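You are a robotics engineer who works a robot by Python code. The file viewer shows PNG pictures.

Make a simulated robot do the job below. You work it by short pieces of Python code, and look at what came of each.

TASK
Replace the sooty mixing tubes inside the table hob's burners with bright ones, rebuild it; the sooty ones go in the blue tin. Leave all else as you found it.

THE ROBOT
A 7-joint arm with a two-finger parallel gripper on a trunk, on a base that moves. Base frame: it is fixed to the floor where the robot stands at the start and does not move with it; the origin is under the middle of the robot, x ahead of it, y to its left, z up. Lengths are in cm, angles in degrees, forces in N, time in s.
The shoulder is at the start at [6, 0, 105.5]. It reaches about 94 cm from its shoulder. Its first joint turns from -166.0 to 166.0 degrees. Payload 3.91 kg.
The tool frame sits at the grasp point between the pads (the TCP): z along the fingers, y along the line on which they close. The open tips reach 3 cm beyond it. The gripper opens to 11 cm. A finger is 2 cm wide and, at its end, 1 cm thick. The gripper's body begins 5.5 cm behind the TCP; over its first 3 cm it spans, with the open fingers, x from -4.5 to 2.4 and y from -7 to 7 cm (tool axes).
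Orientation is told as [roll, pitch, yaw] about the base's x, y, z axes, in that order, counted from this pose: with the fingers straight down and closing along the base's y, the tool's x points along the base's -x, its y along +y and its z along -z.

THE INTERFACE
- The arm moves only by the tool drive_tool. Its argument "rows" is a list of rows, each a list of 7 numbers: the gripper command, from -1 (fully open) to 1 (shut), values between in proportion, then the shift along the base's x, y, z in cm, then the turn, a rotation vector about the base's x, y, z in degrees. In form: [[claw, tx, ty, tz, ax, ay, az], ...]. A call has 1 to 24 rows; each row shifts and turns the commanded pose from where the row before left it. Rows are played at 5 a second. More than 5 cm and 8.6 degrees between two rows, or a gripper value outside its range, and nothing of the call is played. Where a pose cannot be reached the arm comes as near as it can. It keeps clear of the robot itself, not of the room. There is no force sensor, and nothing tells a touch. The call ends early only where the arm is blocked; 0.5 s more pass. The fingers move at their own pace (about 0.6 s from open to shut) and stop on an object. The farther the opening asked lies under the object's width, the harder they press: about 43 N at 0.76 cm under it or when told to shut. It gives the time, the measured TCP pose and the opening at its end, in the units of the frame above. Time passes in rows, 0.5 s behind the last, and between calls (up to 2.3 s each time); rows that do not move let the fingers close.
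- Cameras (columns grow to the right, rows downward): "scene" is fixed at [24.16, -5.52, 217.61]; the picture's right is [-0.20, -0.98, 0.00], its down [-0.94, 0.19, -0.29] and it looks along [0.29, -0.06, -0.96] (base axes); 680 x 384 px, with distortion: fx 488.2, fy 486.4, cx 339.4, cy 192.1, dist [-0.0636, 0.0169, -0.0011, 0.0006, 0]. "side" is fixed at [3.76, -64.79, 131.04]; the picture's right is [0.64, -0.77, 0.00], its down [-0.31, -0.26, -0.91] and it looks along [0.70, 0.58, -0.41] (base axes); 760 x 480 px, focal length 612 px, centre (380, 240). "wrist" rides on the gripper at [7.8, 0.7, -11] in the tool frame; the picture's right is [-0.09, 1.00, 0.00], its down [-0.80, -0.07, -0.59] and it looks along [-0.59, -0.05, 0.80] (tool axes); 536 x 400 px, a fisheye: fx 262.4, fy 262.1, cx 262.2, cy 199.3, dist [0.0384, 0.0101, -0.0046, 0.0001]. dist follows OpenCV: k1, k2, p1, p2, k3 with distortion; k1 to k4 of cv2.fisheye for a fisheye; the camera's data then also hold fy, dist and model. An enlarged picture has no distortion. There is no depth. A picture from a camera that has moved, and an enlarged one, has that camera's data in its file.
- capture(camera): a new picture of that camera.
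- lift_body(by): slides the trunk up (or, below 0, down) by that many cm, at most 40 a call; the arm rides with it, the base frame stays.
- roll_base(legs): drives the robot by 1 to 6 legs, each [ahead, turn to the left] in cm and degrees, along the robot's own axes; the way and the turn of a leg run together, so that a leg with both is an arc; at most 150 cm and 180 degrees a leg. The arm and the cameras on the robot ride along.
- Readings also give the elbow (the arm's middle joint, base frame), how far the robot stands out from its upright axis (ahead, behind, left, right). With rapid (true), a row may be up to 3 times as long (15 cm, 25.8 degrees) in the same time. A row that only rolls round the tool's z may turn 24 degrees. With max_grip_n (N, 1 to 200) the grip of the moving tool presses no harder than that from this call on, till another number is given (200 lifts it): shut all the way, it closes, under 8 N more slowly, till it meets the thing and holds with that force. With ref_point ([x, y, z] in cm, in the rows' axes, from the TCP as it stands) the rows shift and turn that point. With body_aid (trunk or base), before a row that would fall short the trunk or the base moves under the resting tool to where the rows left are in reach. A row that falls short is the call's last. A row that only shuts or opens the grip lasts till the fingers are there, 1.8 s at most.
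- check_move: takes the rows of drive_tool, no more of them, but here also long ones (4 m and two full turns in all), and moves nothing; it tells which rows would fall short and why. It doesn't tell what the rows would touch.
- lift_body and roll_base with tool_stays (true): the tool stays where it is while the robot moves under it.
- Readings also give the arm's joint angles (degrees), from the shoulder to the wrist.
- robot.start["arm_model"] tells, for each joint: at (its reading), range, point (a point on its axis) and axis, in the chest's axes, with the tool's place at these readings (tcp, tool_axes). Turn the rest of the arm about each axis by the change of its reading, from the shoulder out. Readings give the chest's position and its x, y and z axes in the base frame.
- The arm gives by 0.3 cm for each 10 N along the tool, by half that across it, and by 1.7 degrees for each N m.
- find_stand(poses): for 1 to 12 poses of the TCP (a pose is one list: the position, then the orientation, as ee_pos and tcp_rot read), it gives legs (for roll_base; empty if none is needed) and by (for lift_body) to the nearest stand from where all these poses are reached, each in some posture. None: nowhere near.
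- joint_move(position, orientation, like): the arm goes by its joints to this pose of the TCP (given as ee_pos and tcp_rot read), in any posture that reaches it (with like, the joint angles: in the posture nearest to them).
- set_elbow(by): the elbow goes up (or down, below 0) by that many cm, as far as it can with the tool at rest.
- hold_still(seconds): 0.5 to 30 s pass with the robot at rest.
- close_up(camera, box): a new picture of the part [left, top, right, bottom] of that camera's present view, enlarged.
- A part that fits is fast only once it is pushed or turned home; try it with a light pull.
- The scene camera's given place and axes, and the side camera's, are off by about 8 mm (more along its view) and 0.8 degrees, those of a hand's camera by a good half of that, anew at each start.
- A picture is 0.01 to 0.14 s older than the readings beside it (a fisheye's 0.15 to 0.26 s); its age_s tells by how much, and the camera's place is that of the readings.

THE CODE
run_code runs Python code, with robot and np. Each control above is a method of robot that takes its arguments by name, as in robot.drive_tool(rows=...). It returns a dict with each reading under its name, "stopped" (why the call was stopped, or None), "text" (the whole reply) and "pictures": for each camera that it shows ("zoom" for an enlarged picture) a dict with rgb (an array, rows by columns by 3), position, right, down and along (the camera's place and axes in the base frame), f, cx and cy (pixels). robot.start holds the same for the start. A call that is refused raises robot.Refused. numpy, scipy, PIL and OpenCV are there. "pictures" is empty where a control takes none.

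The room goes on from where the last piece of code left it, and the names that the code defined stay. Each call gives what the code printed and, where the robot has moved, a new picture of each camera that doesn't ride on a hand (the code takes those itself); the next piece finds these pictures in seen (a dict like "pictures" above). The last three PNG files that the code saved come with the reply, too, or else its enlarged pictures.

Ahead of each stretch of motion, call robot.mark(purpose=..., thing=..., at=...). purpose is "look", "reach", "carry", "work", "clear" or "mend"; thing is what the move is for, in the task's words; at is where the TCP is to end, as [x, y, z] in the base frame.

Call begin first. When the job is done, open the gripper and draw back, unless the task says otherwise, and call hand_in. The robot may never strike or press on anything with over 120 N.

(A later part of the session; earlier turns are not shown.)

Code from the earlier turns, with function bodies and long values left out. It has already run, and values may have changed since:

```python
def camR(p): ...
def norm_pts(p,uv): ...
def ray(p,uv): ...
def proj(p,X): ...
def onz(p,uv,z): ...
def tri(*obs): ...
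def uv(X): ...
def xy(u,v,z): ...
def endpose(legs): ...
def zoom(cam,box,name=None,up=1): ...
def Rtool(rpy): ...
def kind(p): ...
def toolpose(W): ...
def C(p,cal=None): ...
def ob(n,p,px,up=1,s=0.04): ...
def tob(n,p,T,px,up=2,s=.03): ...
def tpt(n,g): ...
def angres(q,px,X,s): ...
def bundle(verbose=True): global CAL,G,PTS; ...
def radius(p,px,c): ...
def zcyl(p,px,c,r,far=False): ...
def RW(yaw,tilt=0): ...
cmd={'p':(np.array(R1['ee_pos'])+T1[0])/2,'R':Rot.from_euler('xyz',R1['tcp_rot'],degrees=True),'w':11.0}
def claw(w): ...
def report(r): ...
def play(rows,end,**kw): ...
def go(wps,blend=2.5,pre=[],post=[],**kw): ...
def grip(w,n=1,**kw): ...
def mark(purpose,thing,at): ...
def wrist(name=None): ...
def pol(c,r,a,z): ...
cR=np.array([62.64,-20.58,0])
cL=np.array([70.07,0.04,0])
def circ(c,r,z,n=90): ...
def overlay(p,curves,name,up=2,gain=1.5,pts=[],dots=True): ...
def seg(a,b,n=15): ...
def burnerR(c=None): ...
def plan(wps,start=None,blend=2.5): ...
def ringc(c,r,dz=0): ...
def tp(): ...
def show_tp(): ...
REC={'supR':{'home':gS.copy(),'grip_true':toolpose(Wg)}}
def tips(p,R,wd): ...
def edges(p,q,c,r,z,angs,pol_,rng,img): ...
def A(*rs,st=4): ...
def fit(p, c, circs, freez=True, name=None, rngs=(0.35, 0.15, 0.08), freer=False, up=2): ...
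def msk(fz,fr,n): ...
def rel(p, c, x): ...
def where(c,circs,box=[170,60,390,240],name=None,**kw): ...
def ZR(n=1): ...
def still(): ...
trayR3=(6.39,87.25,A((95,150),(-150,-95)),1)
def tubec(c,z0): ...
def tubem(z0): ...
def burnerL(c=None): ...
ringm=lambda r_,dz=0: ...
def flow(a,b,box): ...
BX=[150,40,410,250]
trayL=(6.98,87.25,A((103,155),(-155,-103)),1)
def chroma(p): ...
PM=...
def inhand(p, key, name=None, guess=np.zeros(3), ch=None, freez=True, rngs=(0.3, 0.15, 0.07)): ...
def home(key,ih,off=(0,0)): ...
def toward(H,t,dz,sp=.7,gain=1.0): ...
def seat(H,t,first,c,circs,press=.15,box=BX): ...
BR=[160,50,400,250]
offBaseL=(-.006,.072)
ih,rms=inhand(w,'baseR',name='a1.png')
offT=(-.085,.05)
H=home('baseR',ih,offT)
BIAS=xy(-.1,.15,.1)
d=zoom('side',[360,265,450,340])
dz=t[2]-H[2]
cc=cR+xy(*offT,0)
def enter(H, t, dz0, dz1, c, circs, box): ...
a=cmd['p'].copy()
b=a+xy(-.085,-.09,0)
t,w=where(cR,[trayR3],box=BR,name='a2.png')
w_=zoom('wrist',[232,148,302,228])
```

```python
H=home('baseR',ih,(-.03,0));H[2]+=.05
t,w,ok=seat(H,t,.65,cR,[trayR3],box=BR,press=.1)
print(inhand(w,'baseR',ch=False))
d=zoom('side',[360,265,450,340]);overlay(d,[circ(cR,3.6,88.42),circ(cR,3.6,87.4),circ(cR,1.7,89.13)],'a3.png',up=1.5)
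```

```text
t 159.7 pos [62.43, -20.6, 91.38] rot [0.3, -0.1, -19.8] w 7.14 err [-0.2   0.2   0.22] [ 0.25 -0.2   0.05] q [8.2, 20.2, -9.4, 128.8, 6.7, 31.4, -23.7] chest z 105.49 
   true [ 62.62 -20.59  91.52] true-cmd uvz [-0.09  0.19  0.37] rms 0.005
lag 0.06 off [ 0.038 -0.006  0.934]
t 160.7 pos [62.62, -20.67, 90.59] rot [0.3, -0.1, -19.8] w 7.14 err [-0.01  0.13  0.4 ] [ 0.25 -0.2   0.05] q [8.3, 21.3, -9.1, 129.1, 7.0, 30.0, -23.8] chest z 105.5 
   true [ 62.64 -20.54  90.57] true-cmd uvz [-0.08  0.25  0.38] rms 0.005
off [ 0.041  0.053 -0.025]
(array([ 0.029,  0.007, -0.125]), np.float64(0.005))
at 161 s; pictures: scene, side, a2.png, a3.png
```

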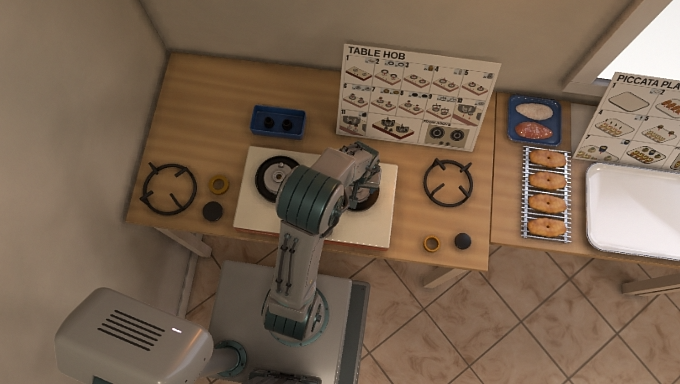

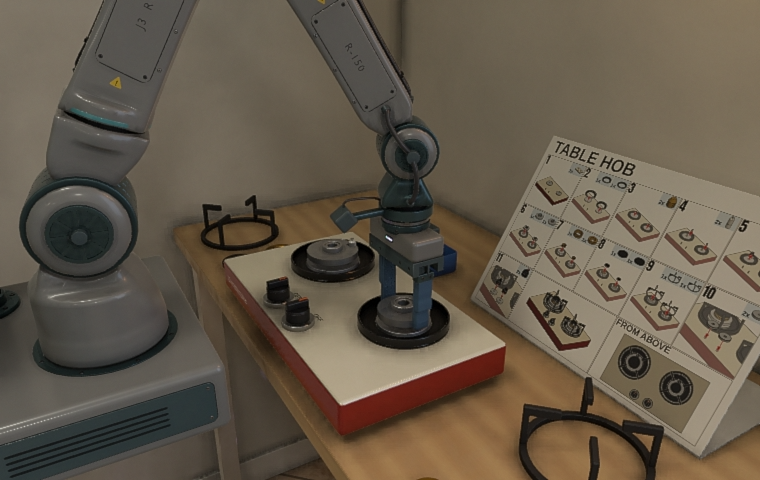

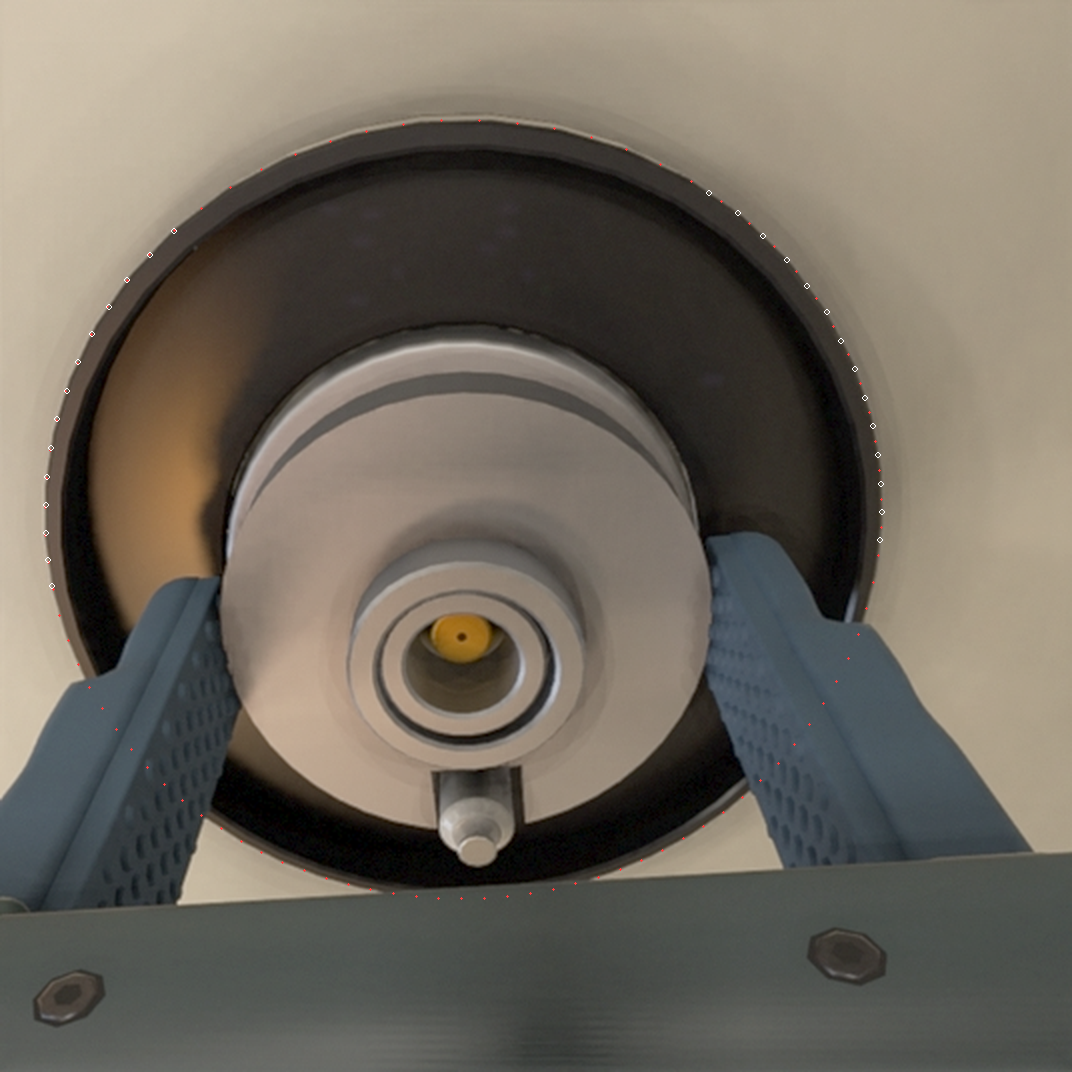

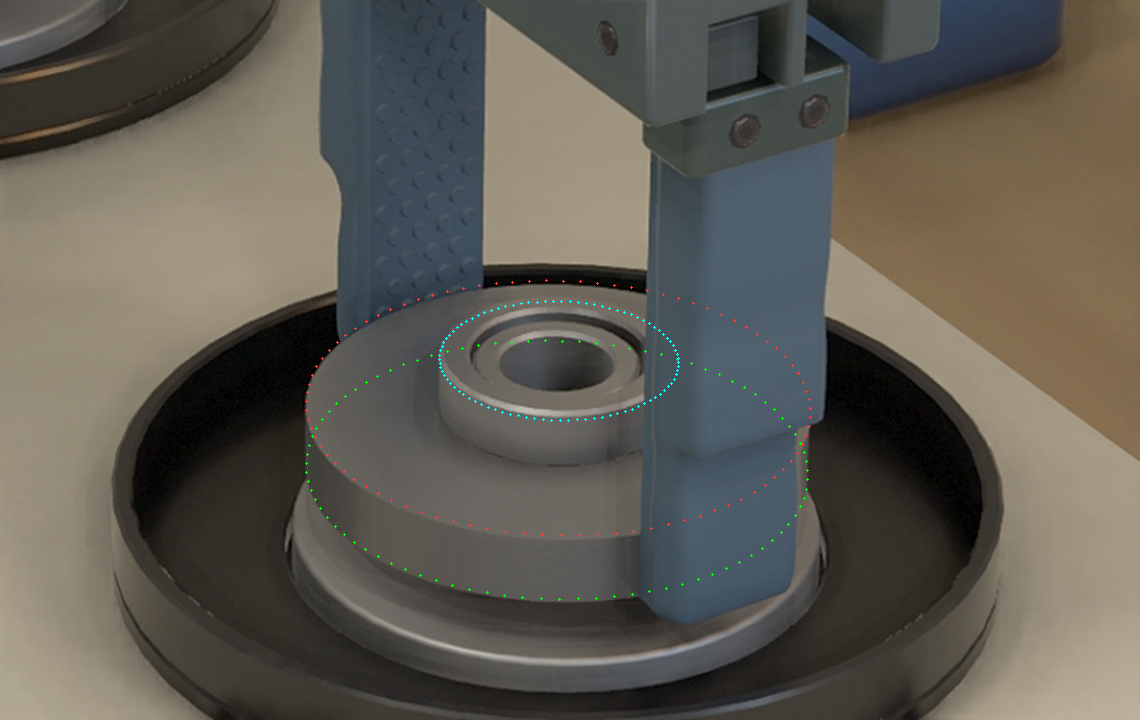

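```python
def against(p,c,tray,circs,name=None,ch=False):
    x,rms=fit(p,c,[tray]);x2,rms2=fit(chroma(p) if ch else p,c+x[:3]*[1,1,0],[(r_,z+x[2],a_,po) for r_,z,a_,po in circs],name=name);return uv(x2[:3]),round(rms2,3)
mark('clear','right burner base',cmd['p']+[0,0,5])
r=grip(9)
wbR=zoom('wrist',BR);ob_,_=against(wbR,cR,trayR3,PM['baseR'][0]);print('base R',ob_,_);offBaseR=ob_[:2]
pK=REC['crownR']['lay']
mark('reach','right burner crown',pK)
a=cmd['p'].copy()
r=go([(a+[0,0,4.5],None,None,3),(pK+[0,0,11],None,6.4,4),(pK+[0,0,1.5],None,None,3),(pK+[0,0,.1],None,None,1)],blend=3)
still()
w=zoom('wrist',BR);ih,rms=inhand(w,'crownR',name='a1.png');print(ih,rms,inhand(w,'crownR',ch=False))
```

```text
t 161.5 pos [62.49, -20.74, 90.49] rot [0.3, -0.1, -19.8] w 9.02 err [-0.14  0.06  0.3 ] [ 0.25 -0.2   0.05] q [8.4, 21.4, -9.1, 129.1, 7.1, 29.8, -23.9] chest z 105.49 
base R [0.012 0.053 0.034] 0.009
t 164.9 pos [43.76, -38.58, 83.58] rot [0.4, 0.2, -19.8] w 6.37 err [-0.2   0.15  0.38] [0.44 0.05 0.05] q [44.8, 35.3, -10.5, 121.5, 14.9, 24.7, -67.9] chest z 105.49 
[ 0.083 -0.14  -0.071] 0.004 (array([ 0.107, -0.141, -0.173]), np.float64(0.008))
at 165 s; pictures: scene, side, a1.png
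```

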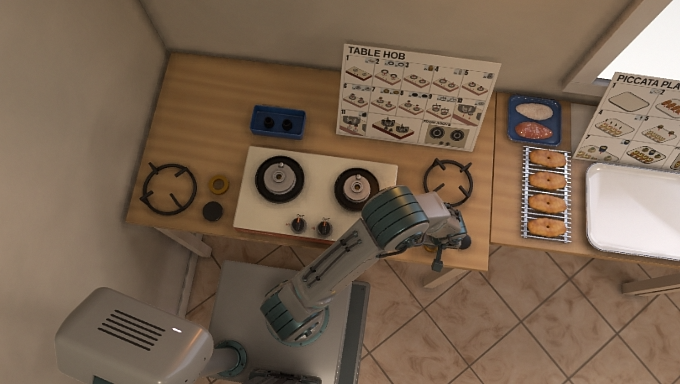

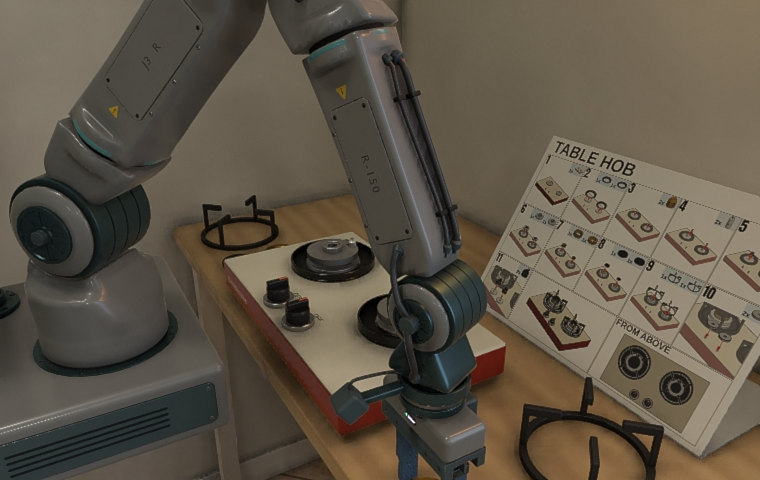

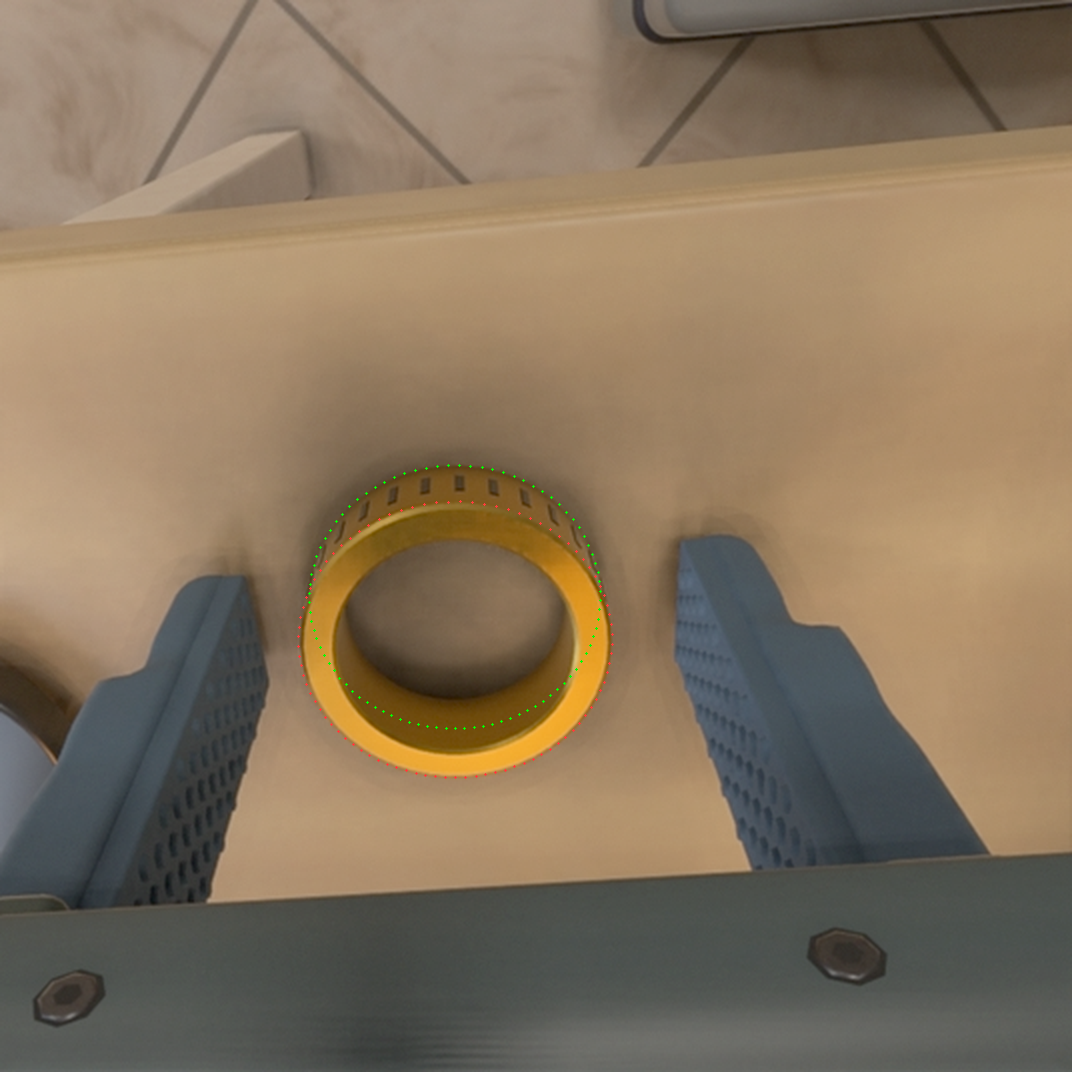

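```python
r=go([(cmd['p']+xy(.08,-.13,-.1),None,5.6,.4)],post=[[1,0,0,0,0,0,0]],max_grip_n=20);cmd['w']=0
w=zoom('wrist',BR);ih,rms=inhand(w,'crownR',name='a1.png');print(ih,rms)
ih=ih-[0,0,.138]
H=home('crownR',ih,offBaseR);print(H)
BIAS=xy(-.13,.17,.15)
mark('carry','right burner crown',H)
a=cmd['p'].copy()
r=go([(a+[0,0,11.5],None,None,3.5),(H-BIAS+[0,0,4],None,None,4),(H-BIAS+[0,0,1.2],None,None,2)],blend=3)
still()
t,w=where(cR,[trayR3],box=BR,name='a2.png');print('off',uv(t-H),inhand(w,'crownR'))
d=zoom('side',[360,265,450,340])
dz=t[2]-H[2];cc=cR+xy(*offBaseR,0)
overlay(d,[circ(cc,2.3,89.87+dz),circ(cc,2.3,88.45+dz),circ(cc,3.6,88.42)],'a3.png',up=1.5)
```

```text
t 166.9 pos [43.82, -38.7, 83.26] rot [0.3, 0.1, -19.7] w 4.42 err [-0.17  0.18  0.16] [ 0.32 -0.01  0.15] q [44.9, 35.8, -10.4, 121.0, 14.9, 24.7, -67.9] chest z 105.49 
[-0.088  0.013  0.194] 0.001
[ 62.748 -20.576  91.71 ]
t 170.2 pos [62.48, -20.7, 92.84] rot [0.2, 0.0, -19.8] w 4.42 err [-0.33  0.08  0.08] [ 0.19 -0.07  0.05] q [7.8, 18.4, -9.7, 128.0, 6.0, 34.1, -22.9] chest z 105.42 
   true [ 62.75 -20.63  92.81] true-cmd uvz [-0.11  0.12  0.05] rms 0.005
off [ 0.021 -0.054  1.102] (array([-0.14 ,  0.03 ,  0.346]), np.float64(0.007))
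at 171 s; pictures: scene, side, a1.png, a2.png, a3.png
```

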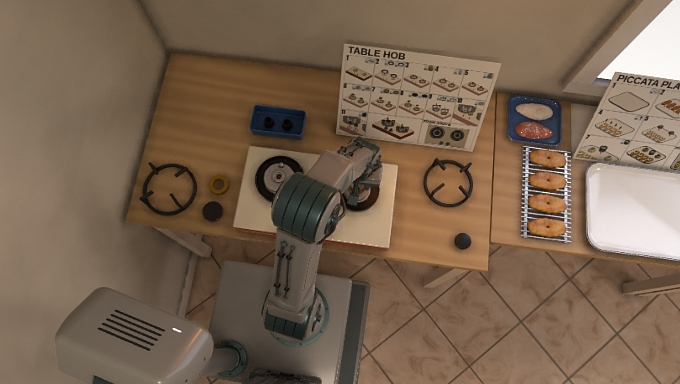

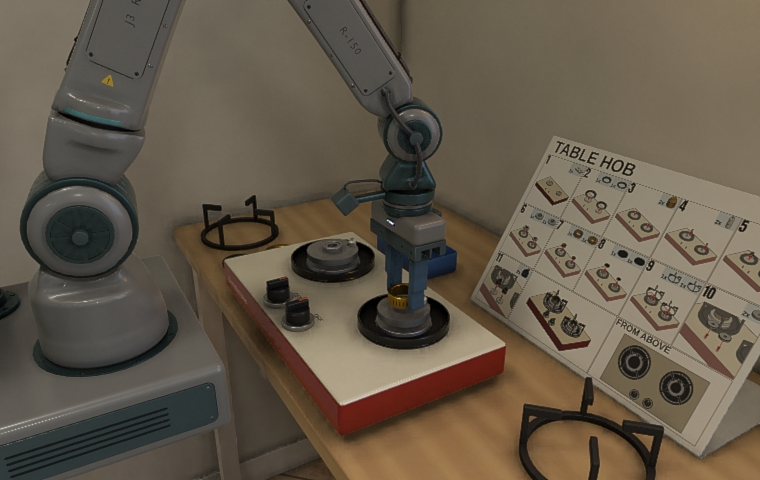

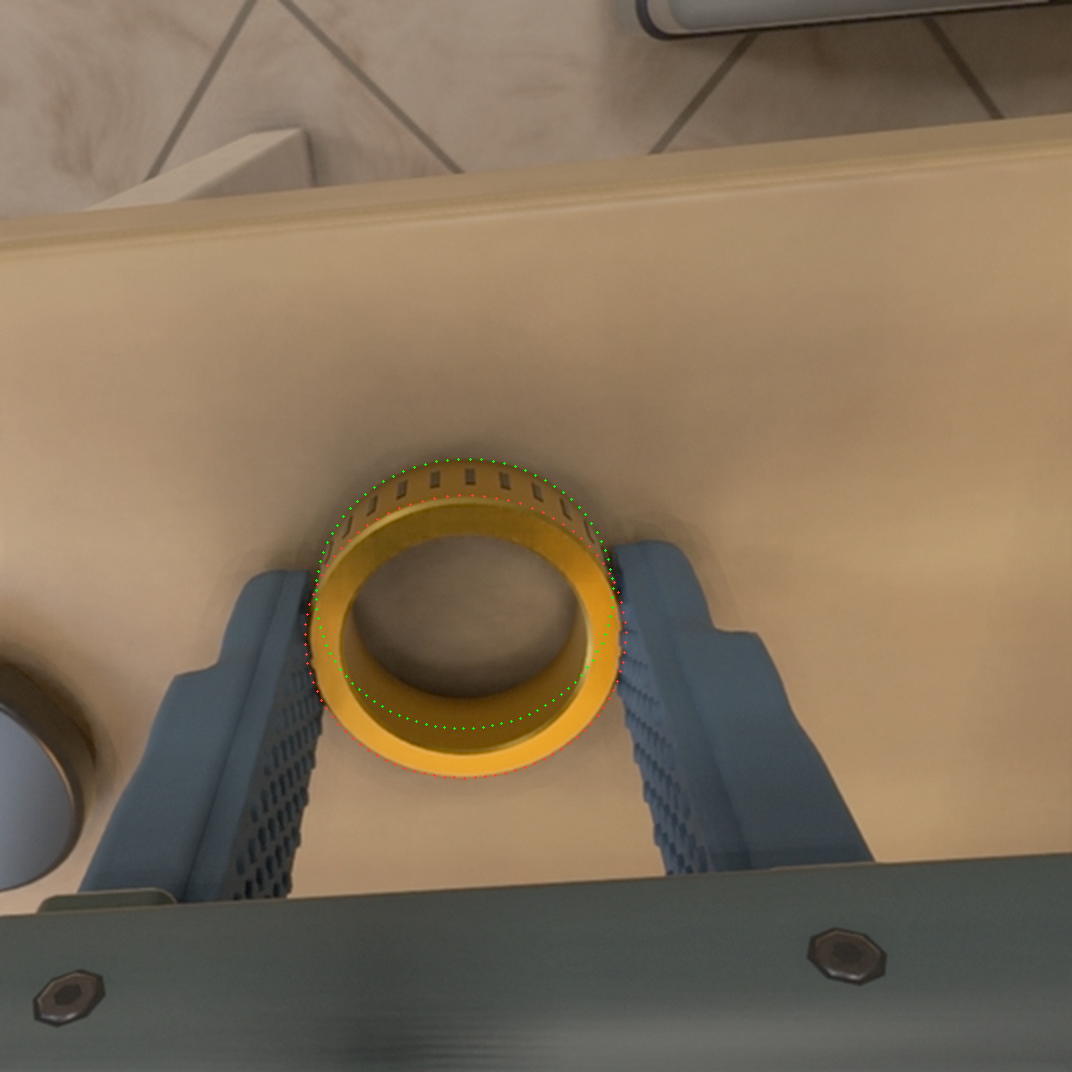

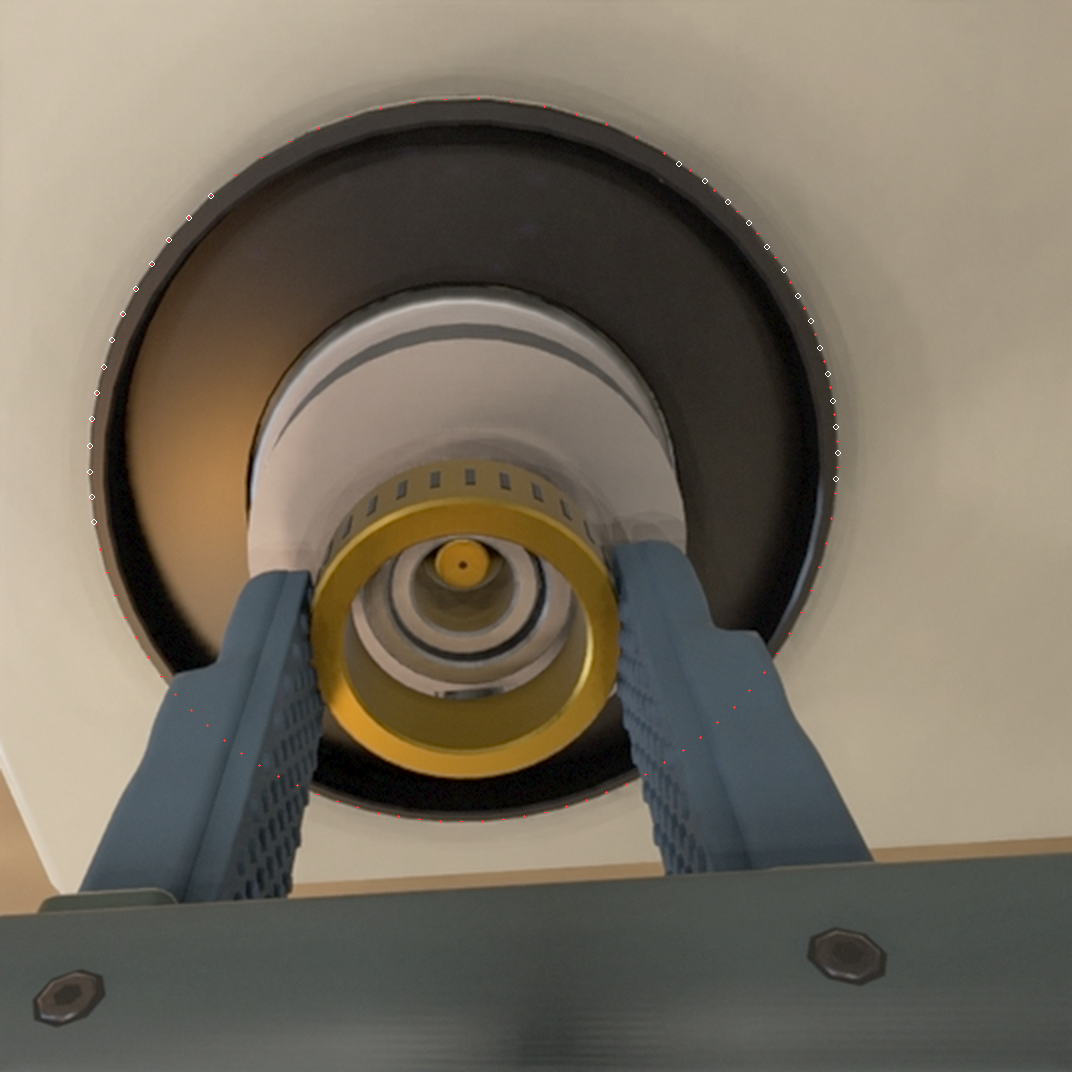

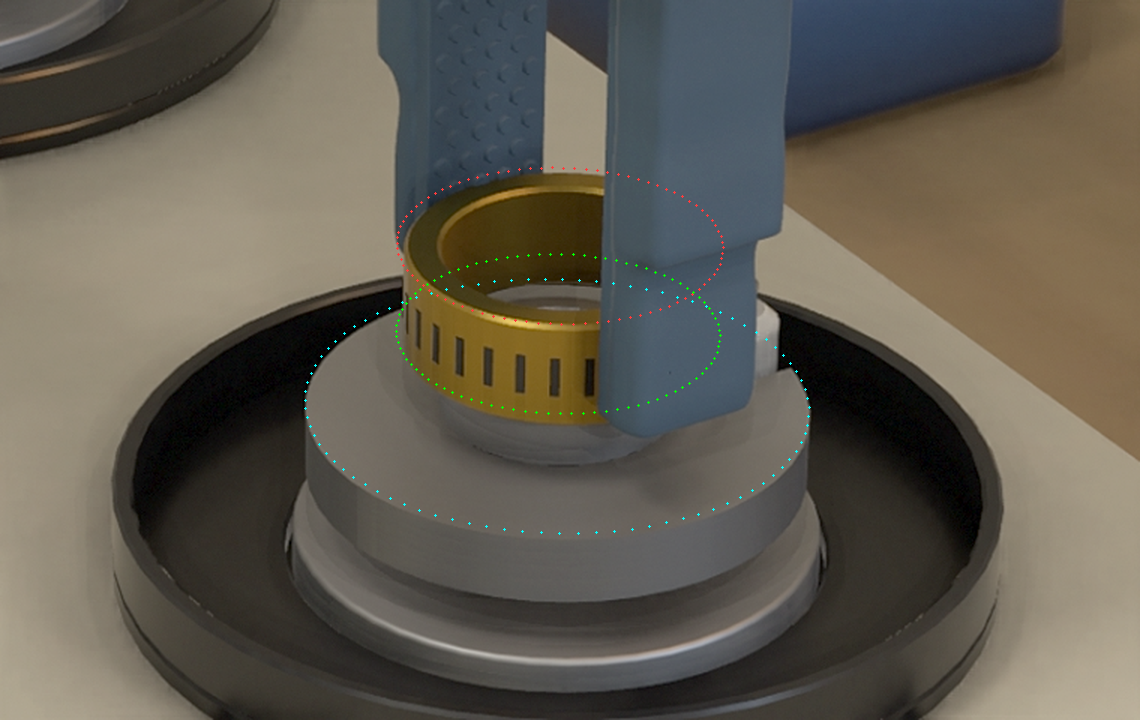

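```python
H=H+xy(-.05,0,.1)
t,w=enter(H,t,.95,.45,cR,[trayR3],BR)
d=zoom('side',[360,265,450,340])
overlay(d,[circ(cc,2.3,89.87+.45),circ(cc,2.3,88.45+.45),circ(cc,3.6,88.42)],'a3.png',up=1.5)
```

```text
t 171.6 pos [62.69, -20.64, 92.34] rot [0.2, 0.1, -19.8] w 4.42 err [-0.07  0.07  0.13] [0.22 0.03 0.05] q [7.8, 19.1, -9.6, 128.2, 6.2, 33.3, -23.0] chest z 105.42 
   true [ 62.8  -20.52  92.35] true-cmd uvz [-0.03  0.19  0.15] rms 0.004
off [0.083 0.073 0.545] asked 0.45
at 172 s; pictures: scene, side, a2.png, a3.png
```

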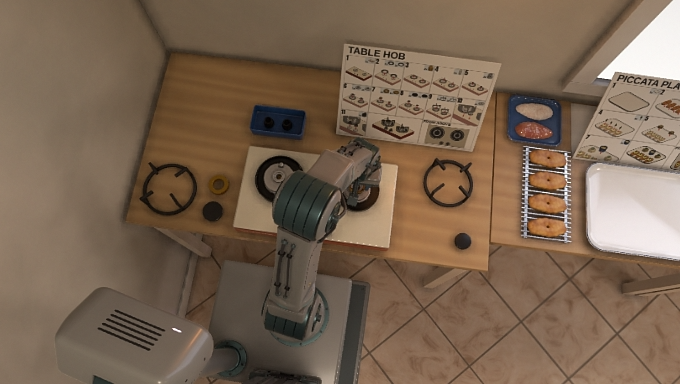

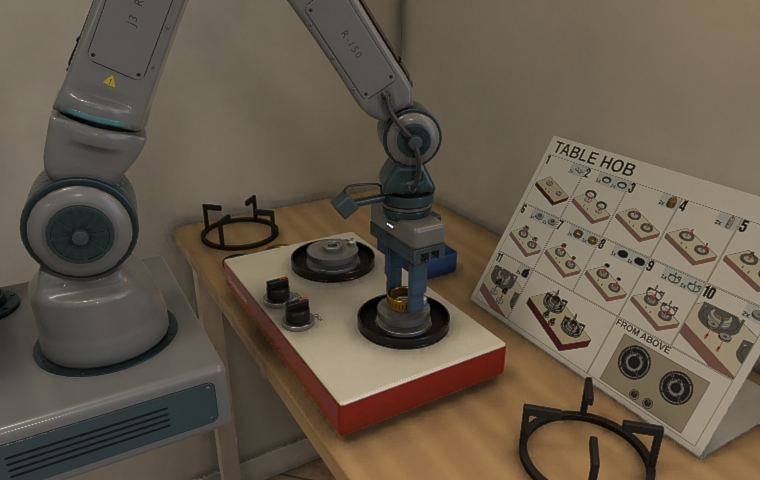

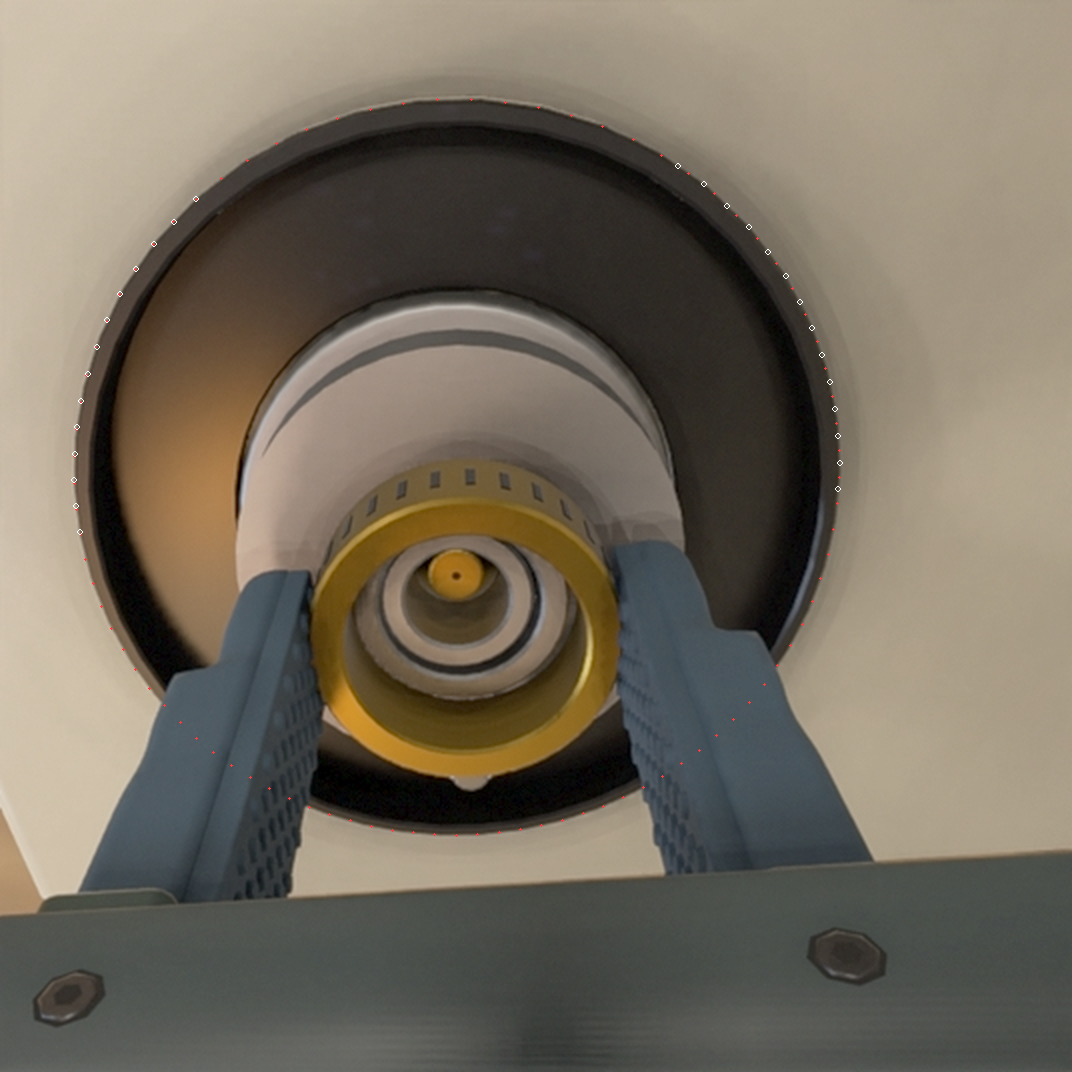

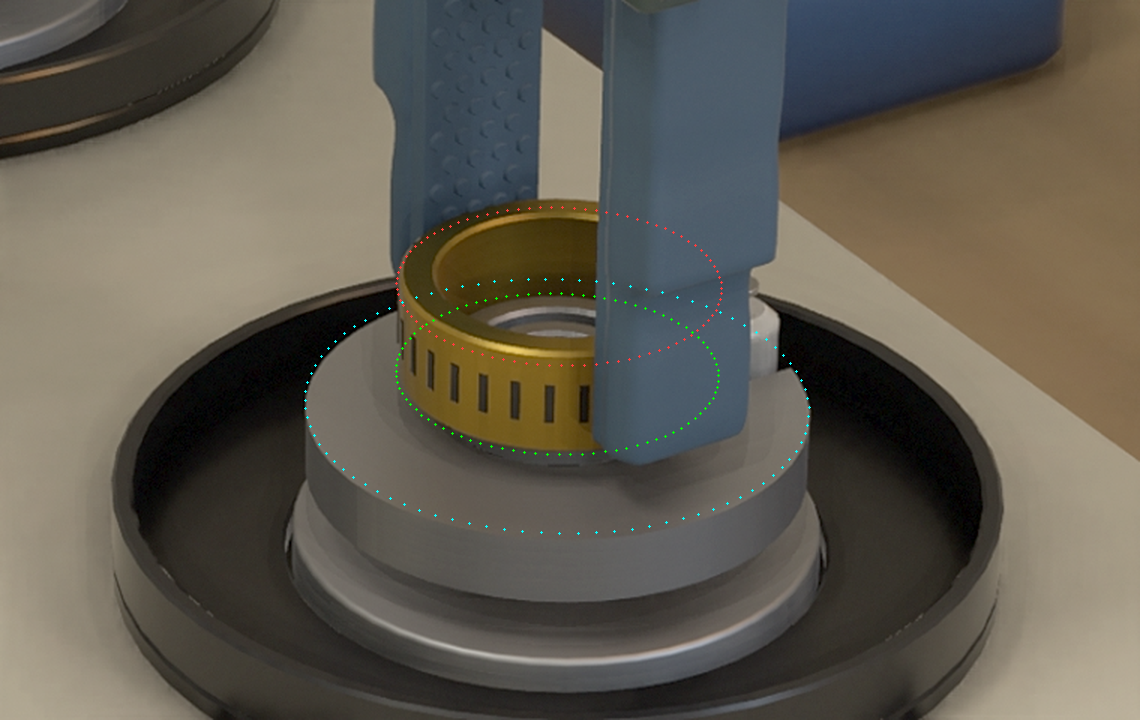

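```python
a=cmd['p'].copy();b=a+xy(-.08,-.08,0)
r=go([(b+[0,0,-.3],None,None,.3),(b+[0,0,-.68],None,None,.25)])
t,w=where(cR,[trayR3],box=BR,name='a2.png');print('off',uv(t-H))
d=zoom('side',[360,265,450,340])
overlay(d,[circ(cc,2.3,89.87),circ(cc,2.3,88.45),circ(cc,3.6,88.42)],'a3.png',up=1.5)
```

```text
t 172.4 pos [62.52, -20.67, 91.84] rot [0.2, 0.1, -19.8] w 4.42 err [-0.14  0.08  0.31] [0.22 0.03 0.05] q [8.0, 19.7, -9.4, 128.6, 6.4, 32.3, -23.3] chest z 105.43 
   true [ 62.65 -20.47  91.86] true-cmd uvz [-0.11  0.26  0.33] rms 0.004
off [-0.08   0.062  0.049]
at 172 s; pictures: scene, side, a2.png, a3.png
```

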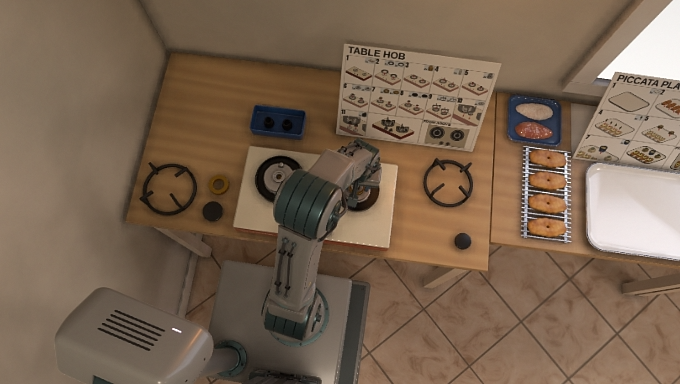

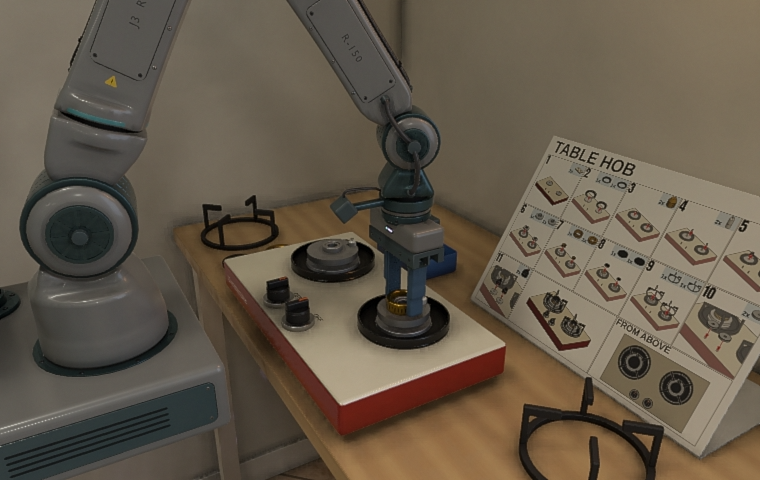

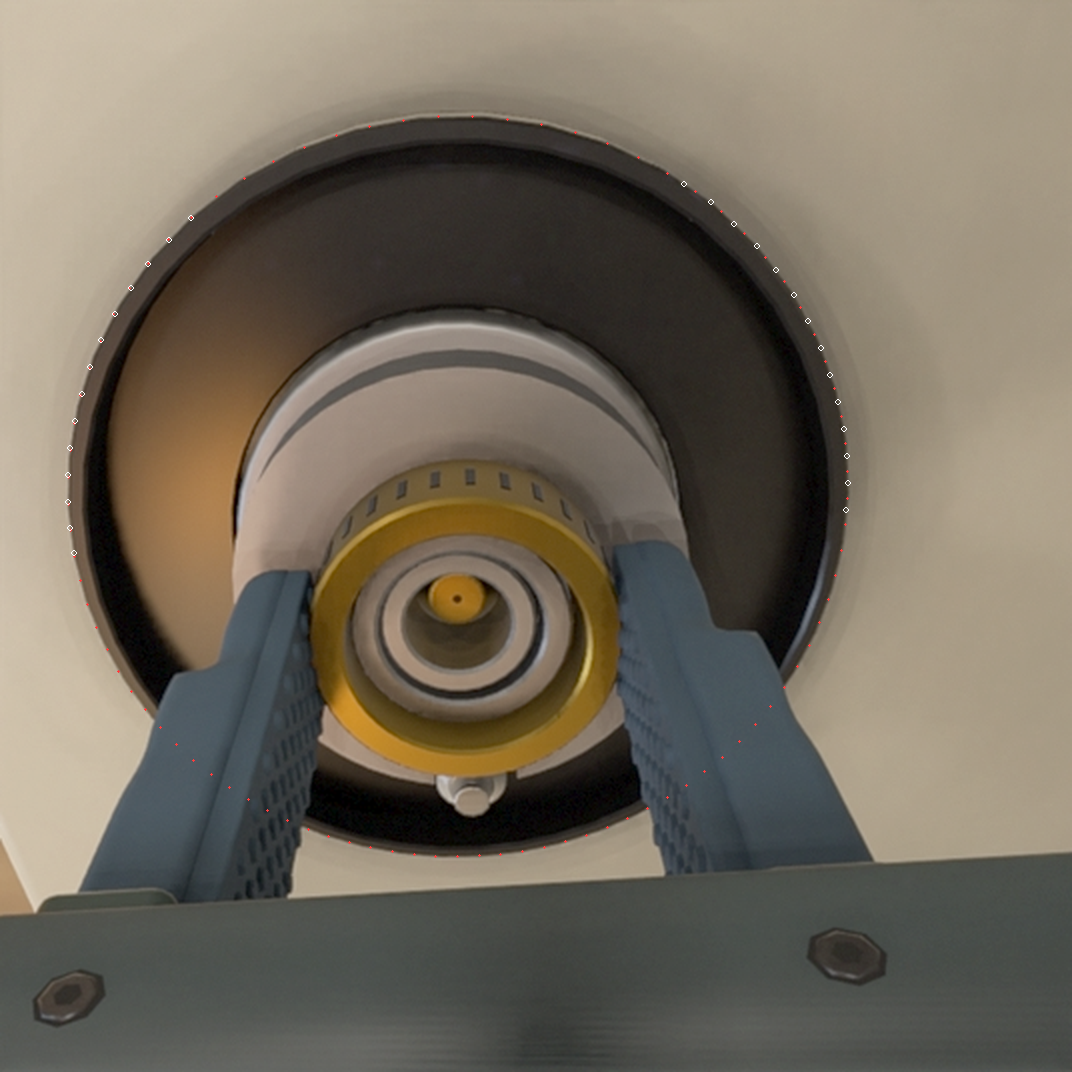

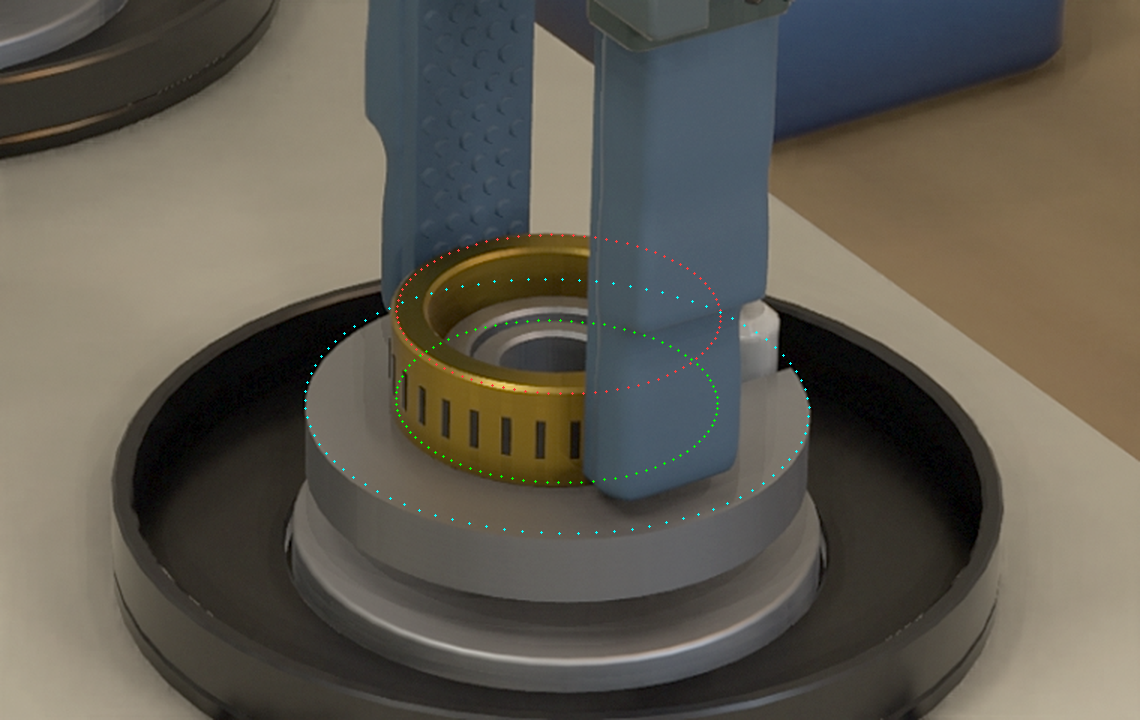

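```python
mark('clear','right burner crown',cmd['p']+[0,0,5])
r=grip(6.4)
wkR=zoom('wrist',BR);ok_,_=against(wkR,cR,trayR3,PM['crownR'][0],ch=True,name='a2.png');print('crown R',ok_,_)
pK=REC['crownL']['lay']
mark('reach','left burner crown',pK)
a=cmd['p'].copy()
r=go([(a+[0,0,4.5],None,None,3),(pK+[0,0,12.5],None,7.8,4.5),(pK+[0,0,1.5],None,None,3),(pK+[0,0,.05],None,None,1)],blend=3)
still()
w=zoom('wrist',BX);ih,rms=inhand(w,'crownL',name='a1.png');print(ih,rms,inhand(w,'crownL',ch=False))
dkR=zoom('side',[360,265,450,340])
overlay(dkR,[circ(cR,2.3,89.87),circ(cR,2.3,88.45),circ(cR,3.6,88.42)],'a3.png',up=1.5)
```

```text
t 173.0 pos [62.53, -20.63, 91.64] rot [0.2, 0.1, -19.8] w 6.34 err [-0.13  0.12  0.11] [0.22 0.03 0.05] q [8.1, 19.8, -9.4, 128.7, 6.4, 32.1, -23.3] chest z 105.41 
crown R [-0.084  0.125  0.119] 0.007
t 177.1 pos [74.02, 18.16, 83.54] rot [0.2, 0.0, -19.8] w 7.78 err [-0.26  0.    0.27] [ 0.19 -0.07  0.05] q [-39.9, 36.8, 2.0, 116.7, -2.2, 26.4, 42.7] chest z 105.44 
[0.031 0.077 0.063] 0.007 (array([ 0.039,  0.087, -0.011]), np.float64(0.008))
at 178 s; pictures: scene, side, a2.png, a1.png, a3.png
```

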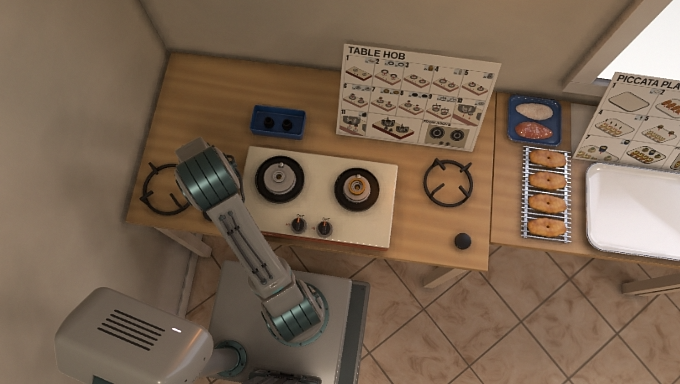

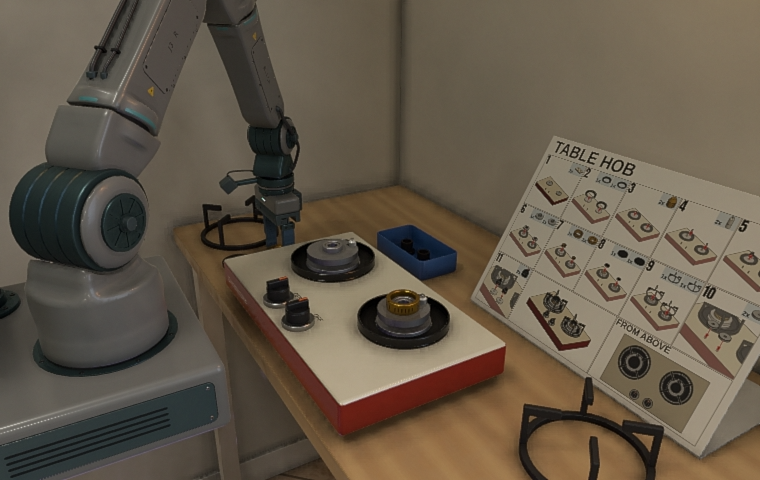

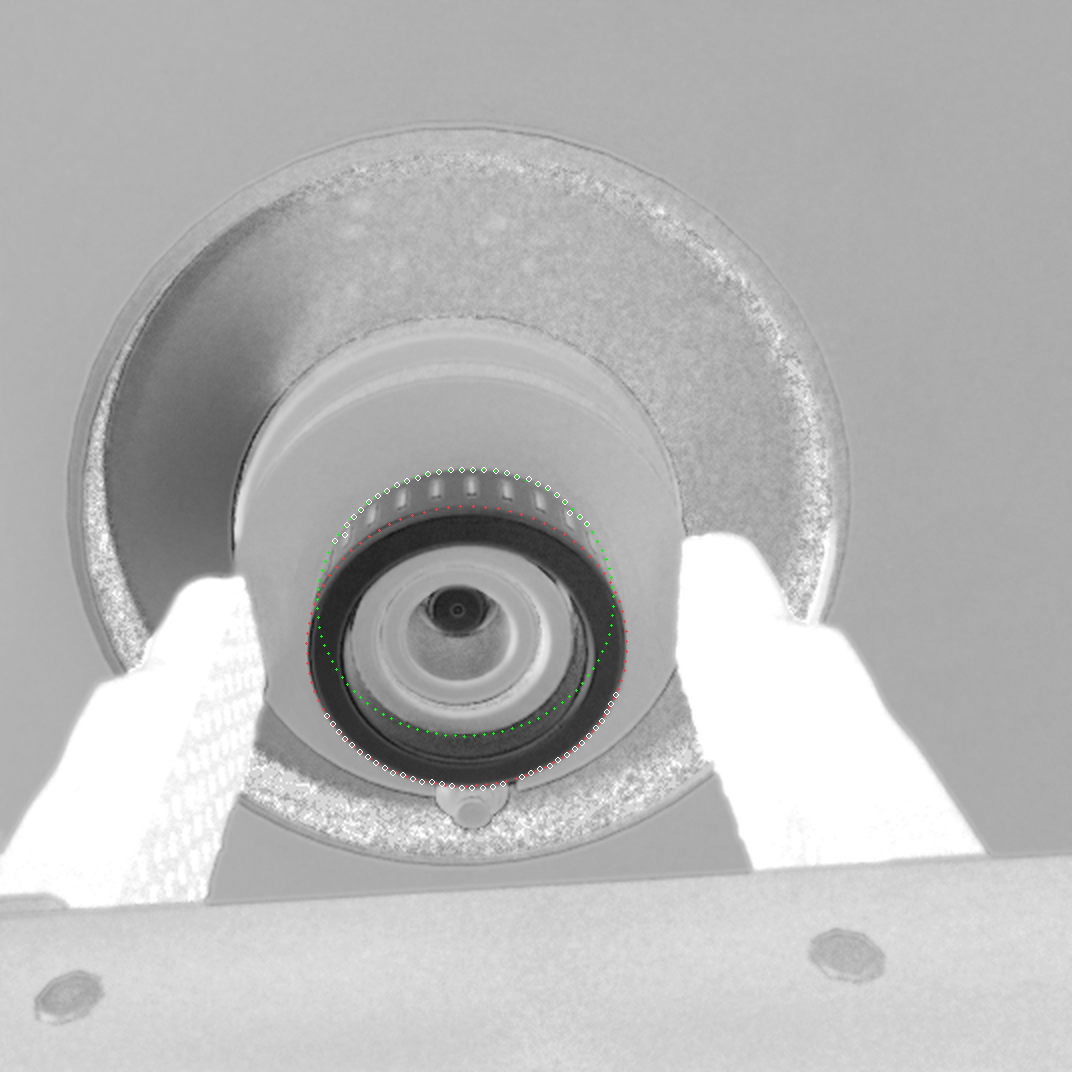

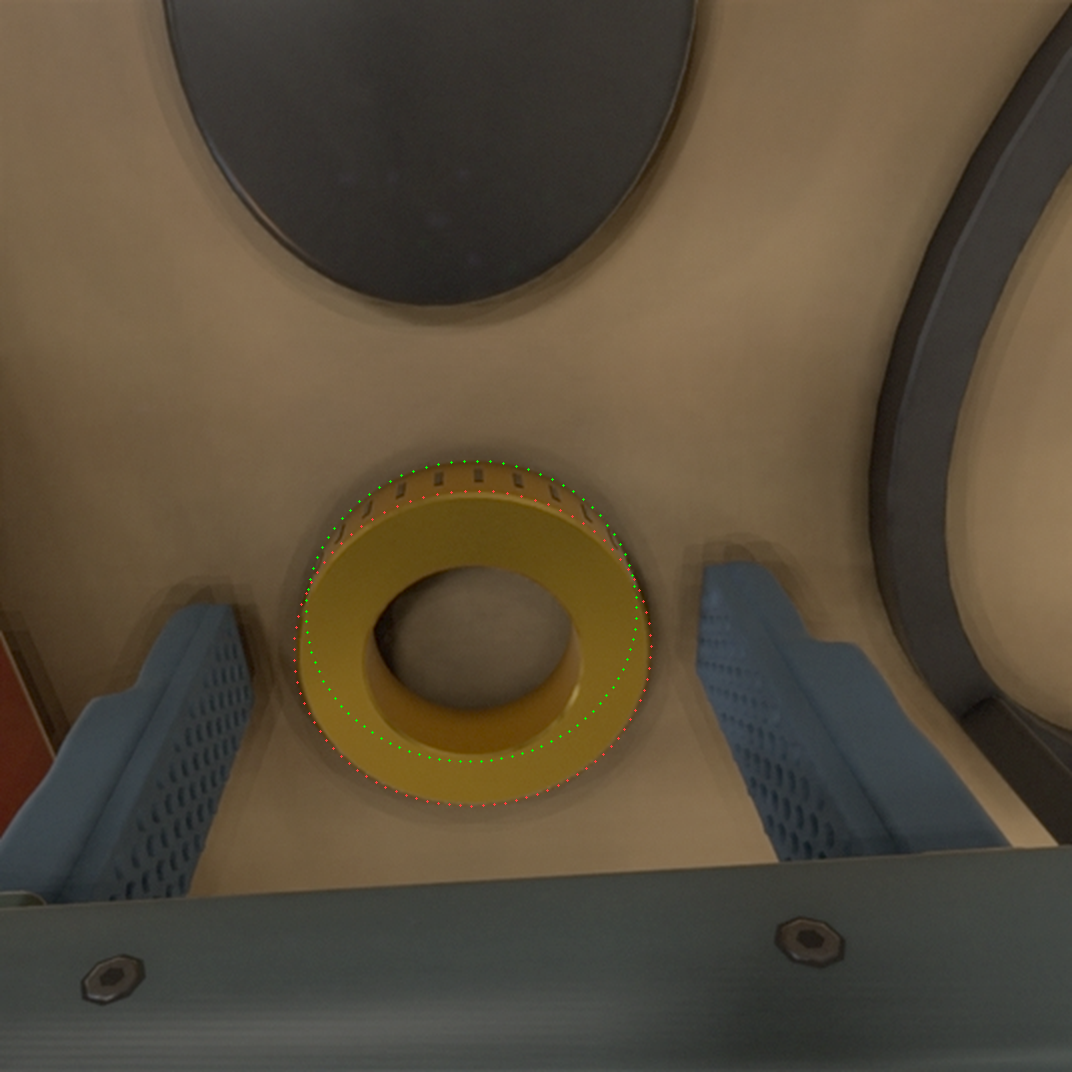

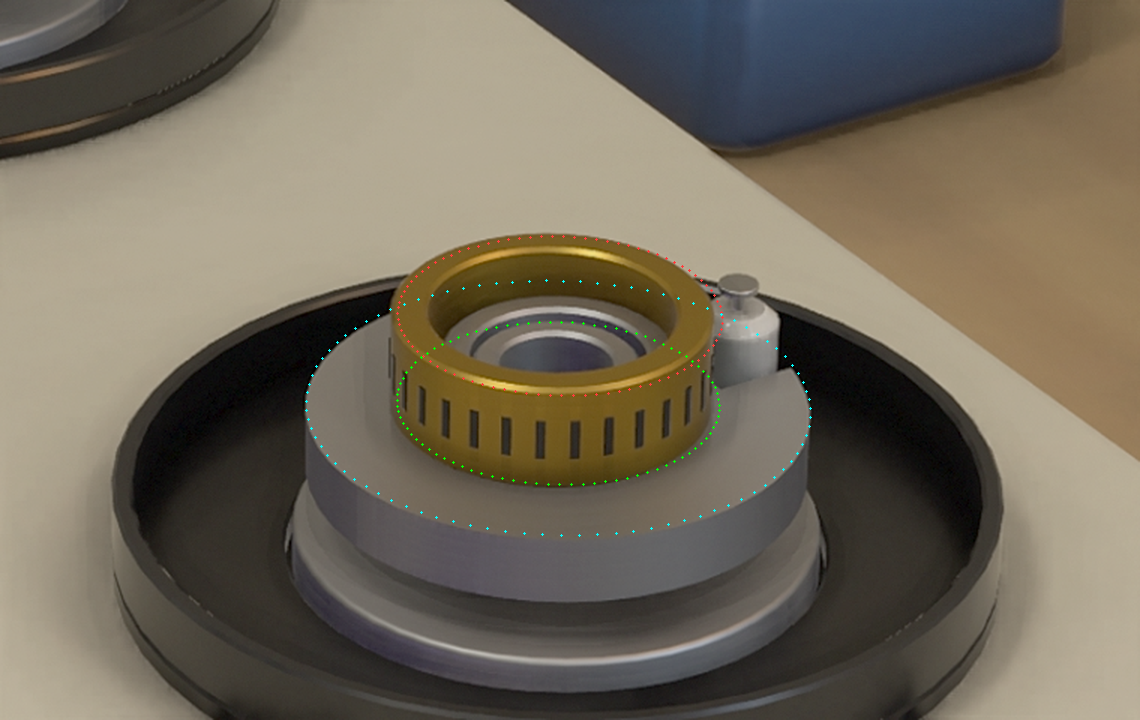

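```python
offCrownR=(-.06,.11)
r=grip(0,max_grip_n=20)
w=zoom('wrist',BX);ih,rms=inhand(w,'crownL',name='a1.png');print(ih,rms,inhand(w,'crownL',ch=False))
ih=ih-[-.03,.02,.1]
H=home('crownL',ih,offBaseL);print(H)
BIAS=xy(-.17,.18,.12)
mark('carry','left burner crown',H)
a=cmd['p'].copy()
r=go([(a+[0,0,11.5],None,None,3.5),(H-BIAS+[0,0,4],None,None,4),(H-BIAS+[0,0,1.2],None,None,2)],blend=3)
still()
t,w=where(cL,[trayL],box=BX,name='a2.png');print('off',uv(t-H),inhand(w,'crownL'))
d=zoom('side',[295,215,375,280])
dz=t[2]-H[2];cc=cL+xy(*offBaseL,0);cp=cc+(t-H)*[1,1,0]
overlay(d,[circ(cp,2.9,89.87+dz),circ(cp,2.9,88.45+dz),circ(cc,4.2,88.42)],'a3.png',up=1.5)
```

```text
t 179.1 pos [74.03, 18.21, 83.58] rot [0.2, 0.0, -19.8] w 5.58 err [-0.25  0.05  0.31] [ 0.19 -0.07  0.05] q [-40.0, 36.8, 2.0, 116.7, -2.2, 26.5, 42.8] chest z 105.44 
[0.024 0.008 0.023] 0.007 (array([ 0.035,  0.024, -0.044]), np.float64(0.007))
[70.042  0.139 91.949]
t 182.0 pos [70.02, 0.09, 93.28] rot [0.2, 0.0, -19.8] w 5.58 err [-0.12  0.18  0.25] [ 0.19 -0.07  0.05] q [-18.7, 17.4, -1.4, 128.3, 1.1, 34.3, 15.5] chest z 105.44 
   true [70.11  0.15 93.13] true-cmd uvz [-0.11  0.21  0.11] rms 0.004
off [0.062 0.034 1.186] (array([-0.025,  0.019,  0.155]), np.float64(0.01))
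at 182 s; pictures: scene, side, a1.png, a2.png, a3.png
```

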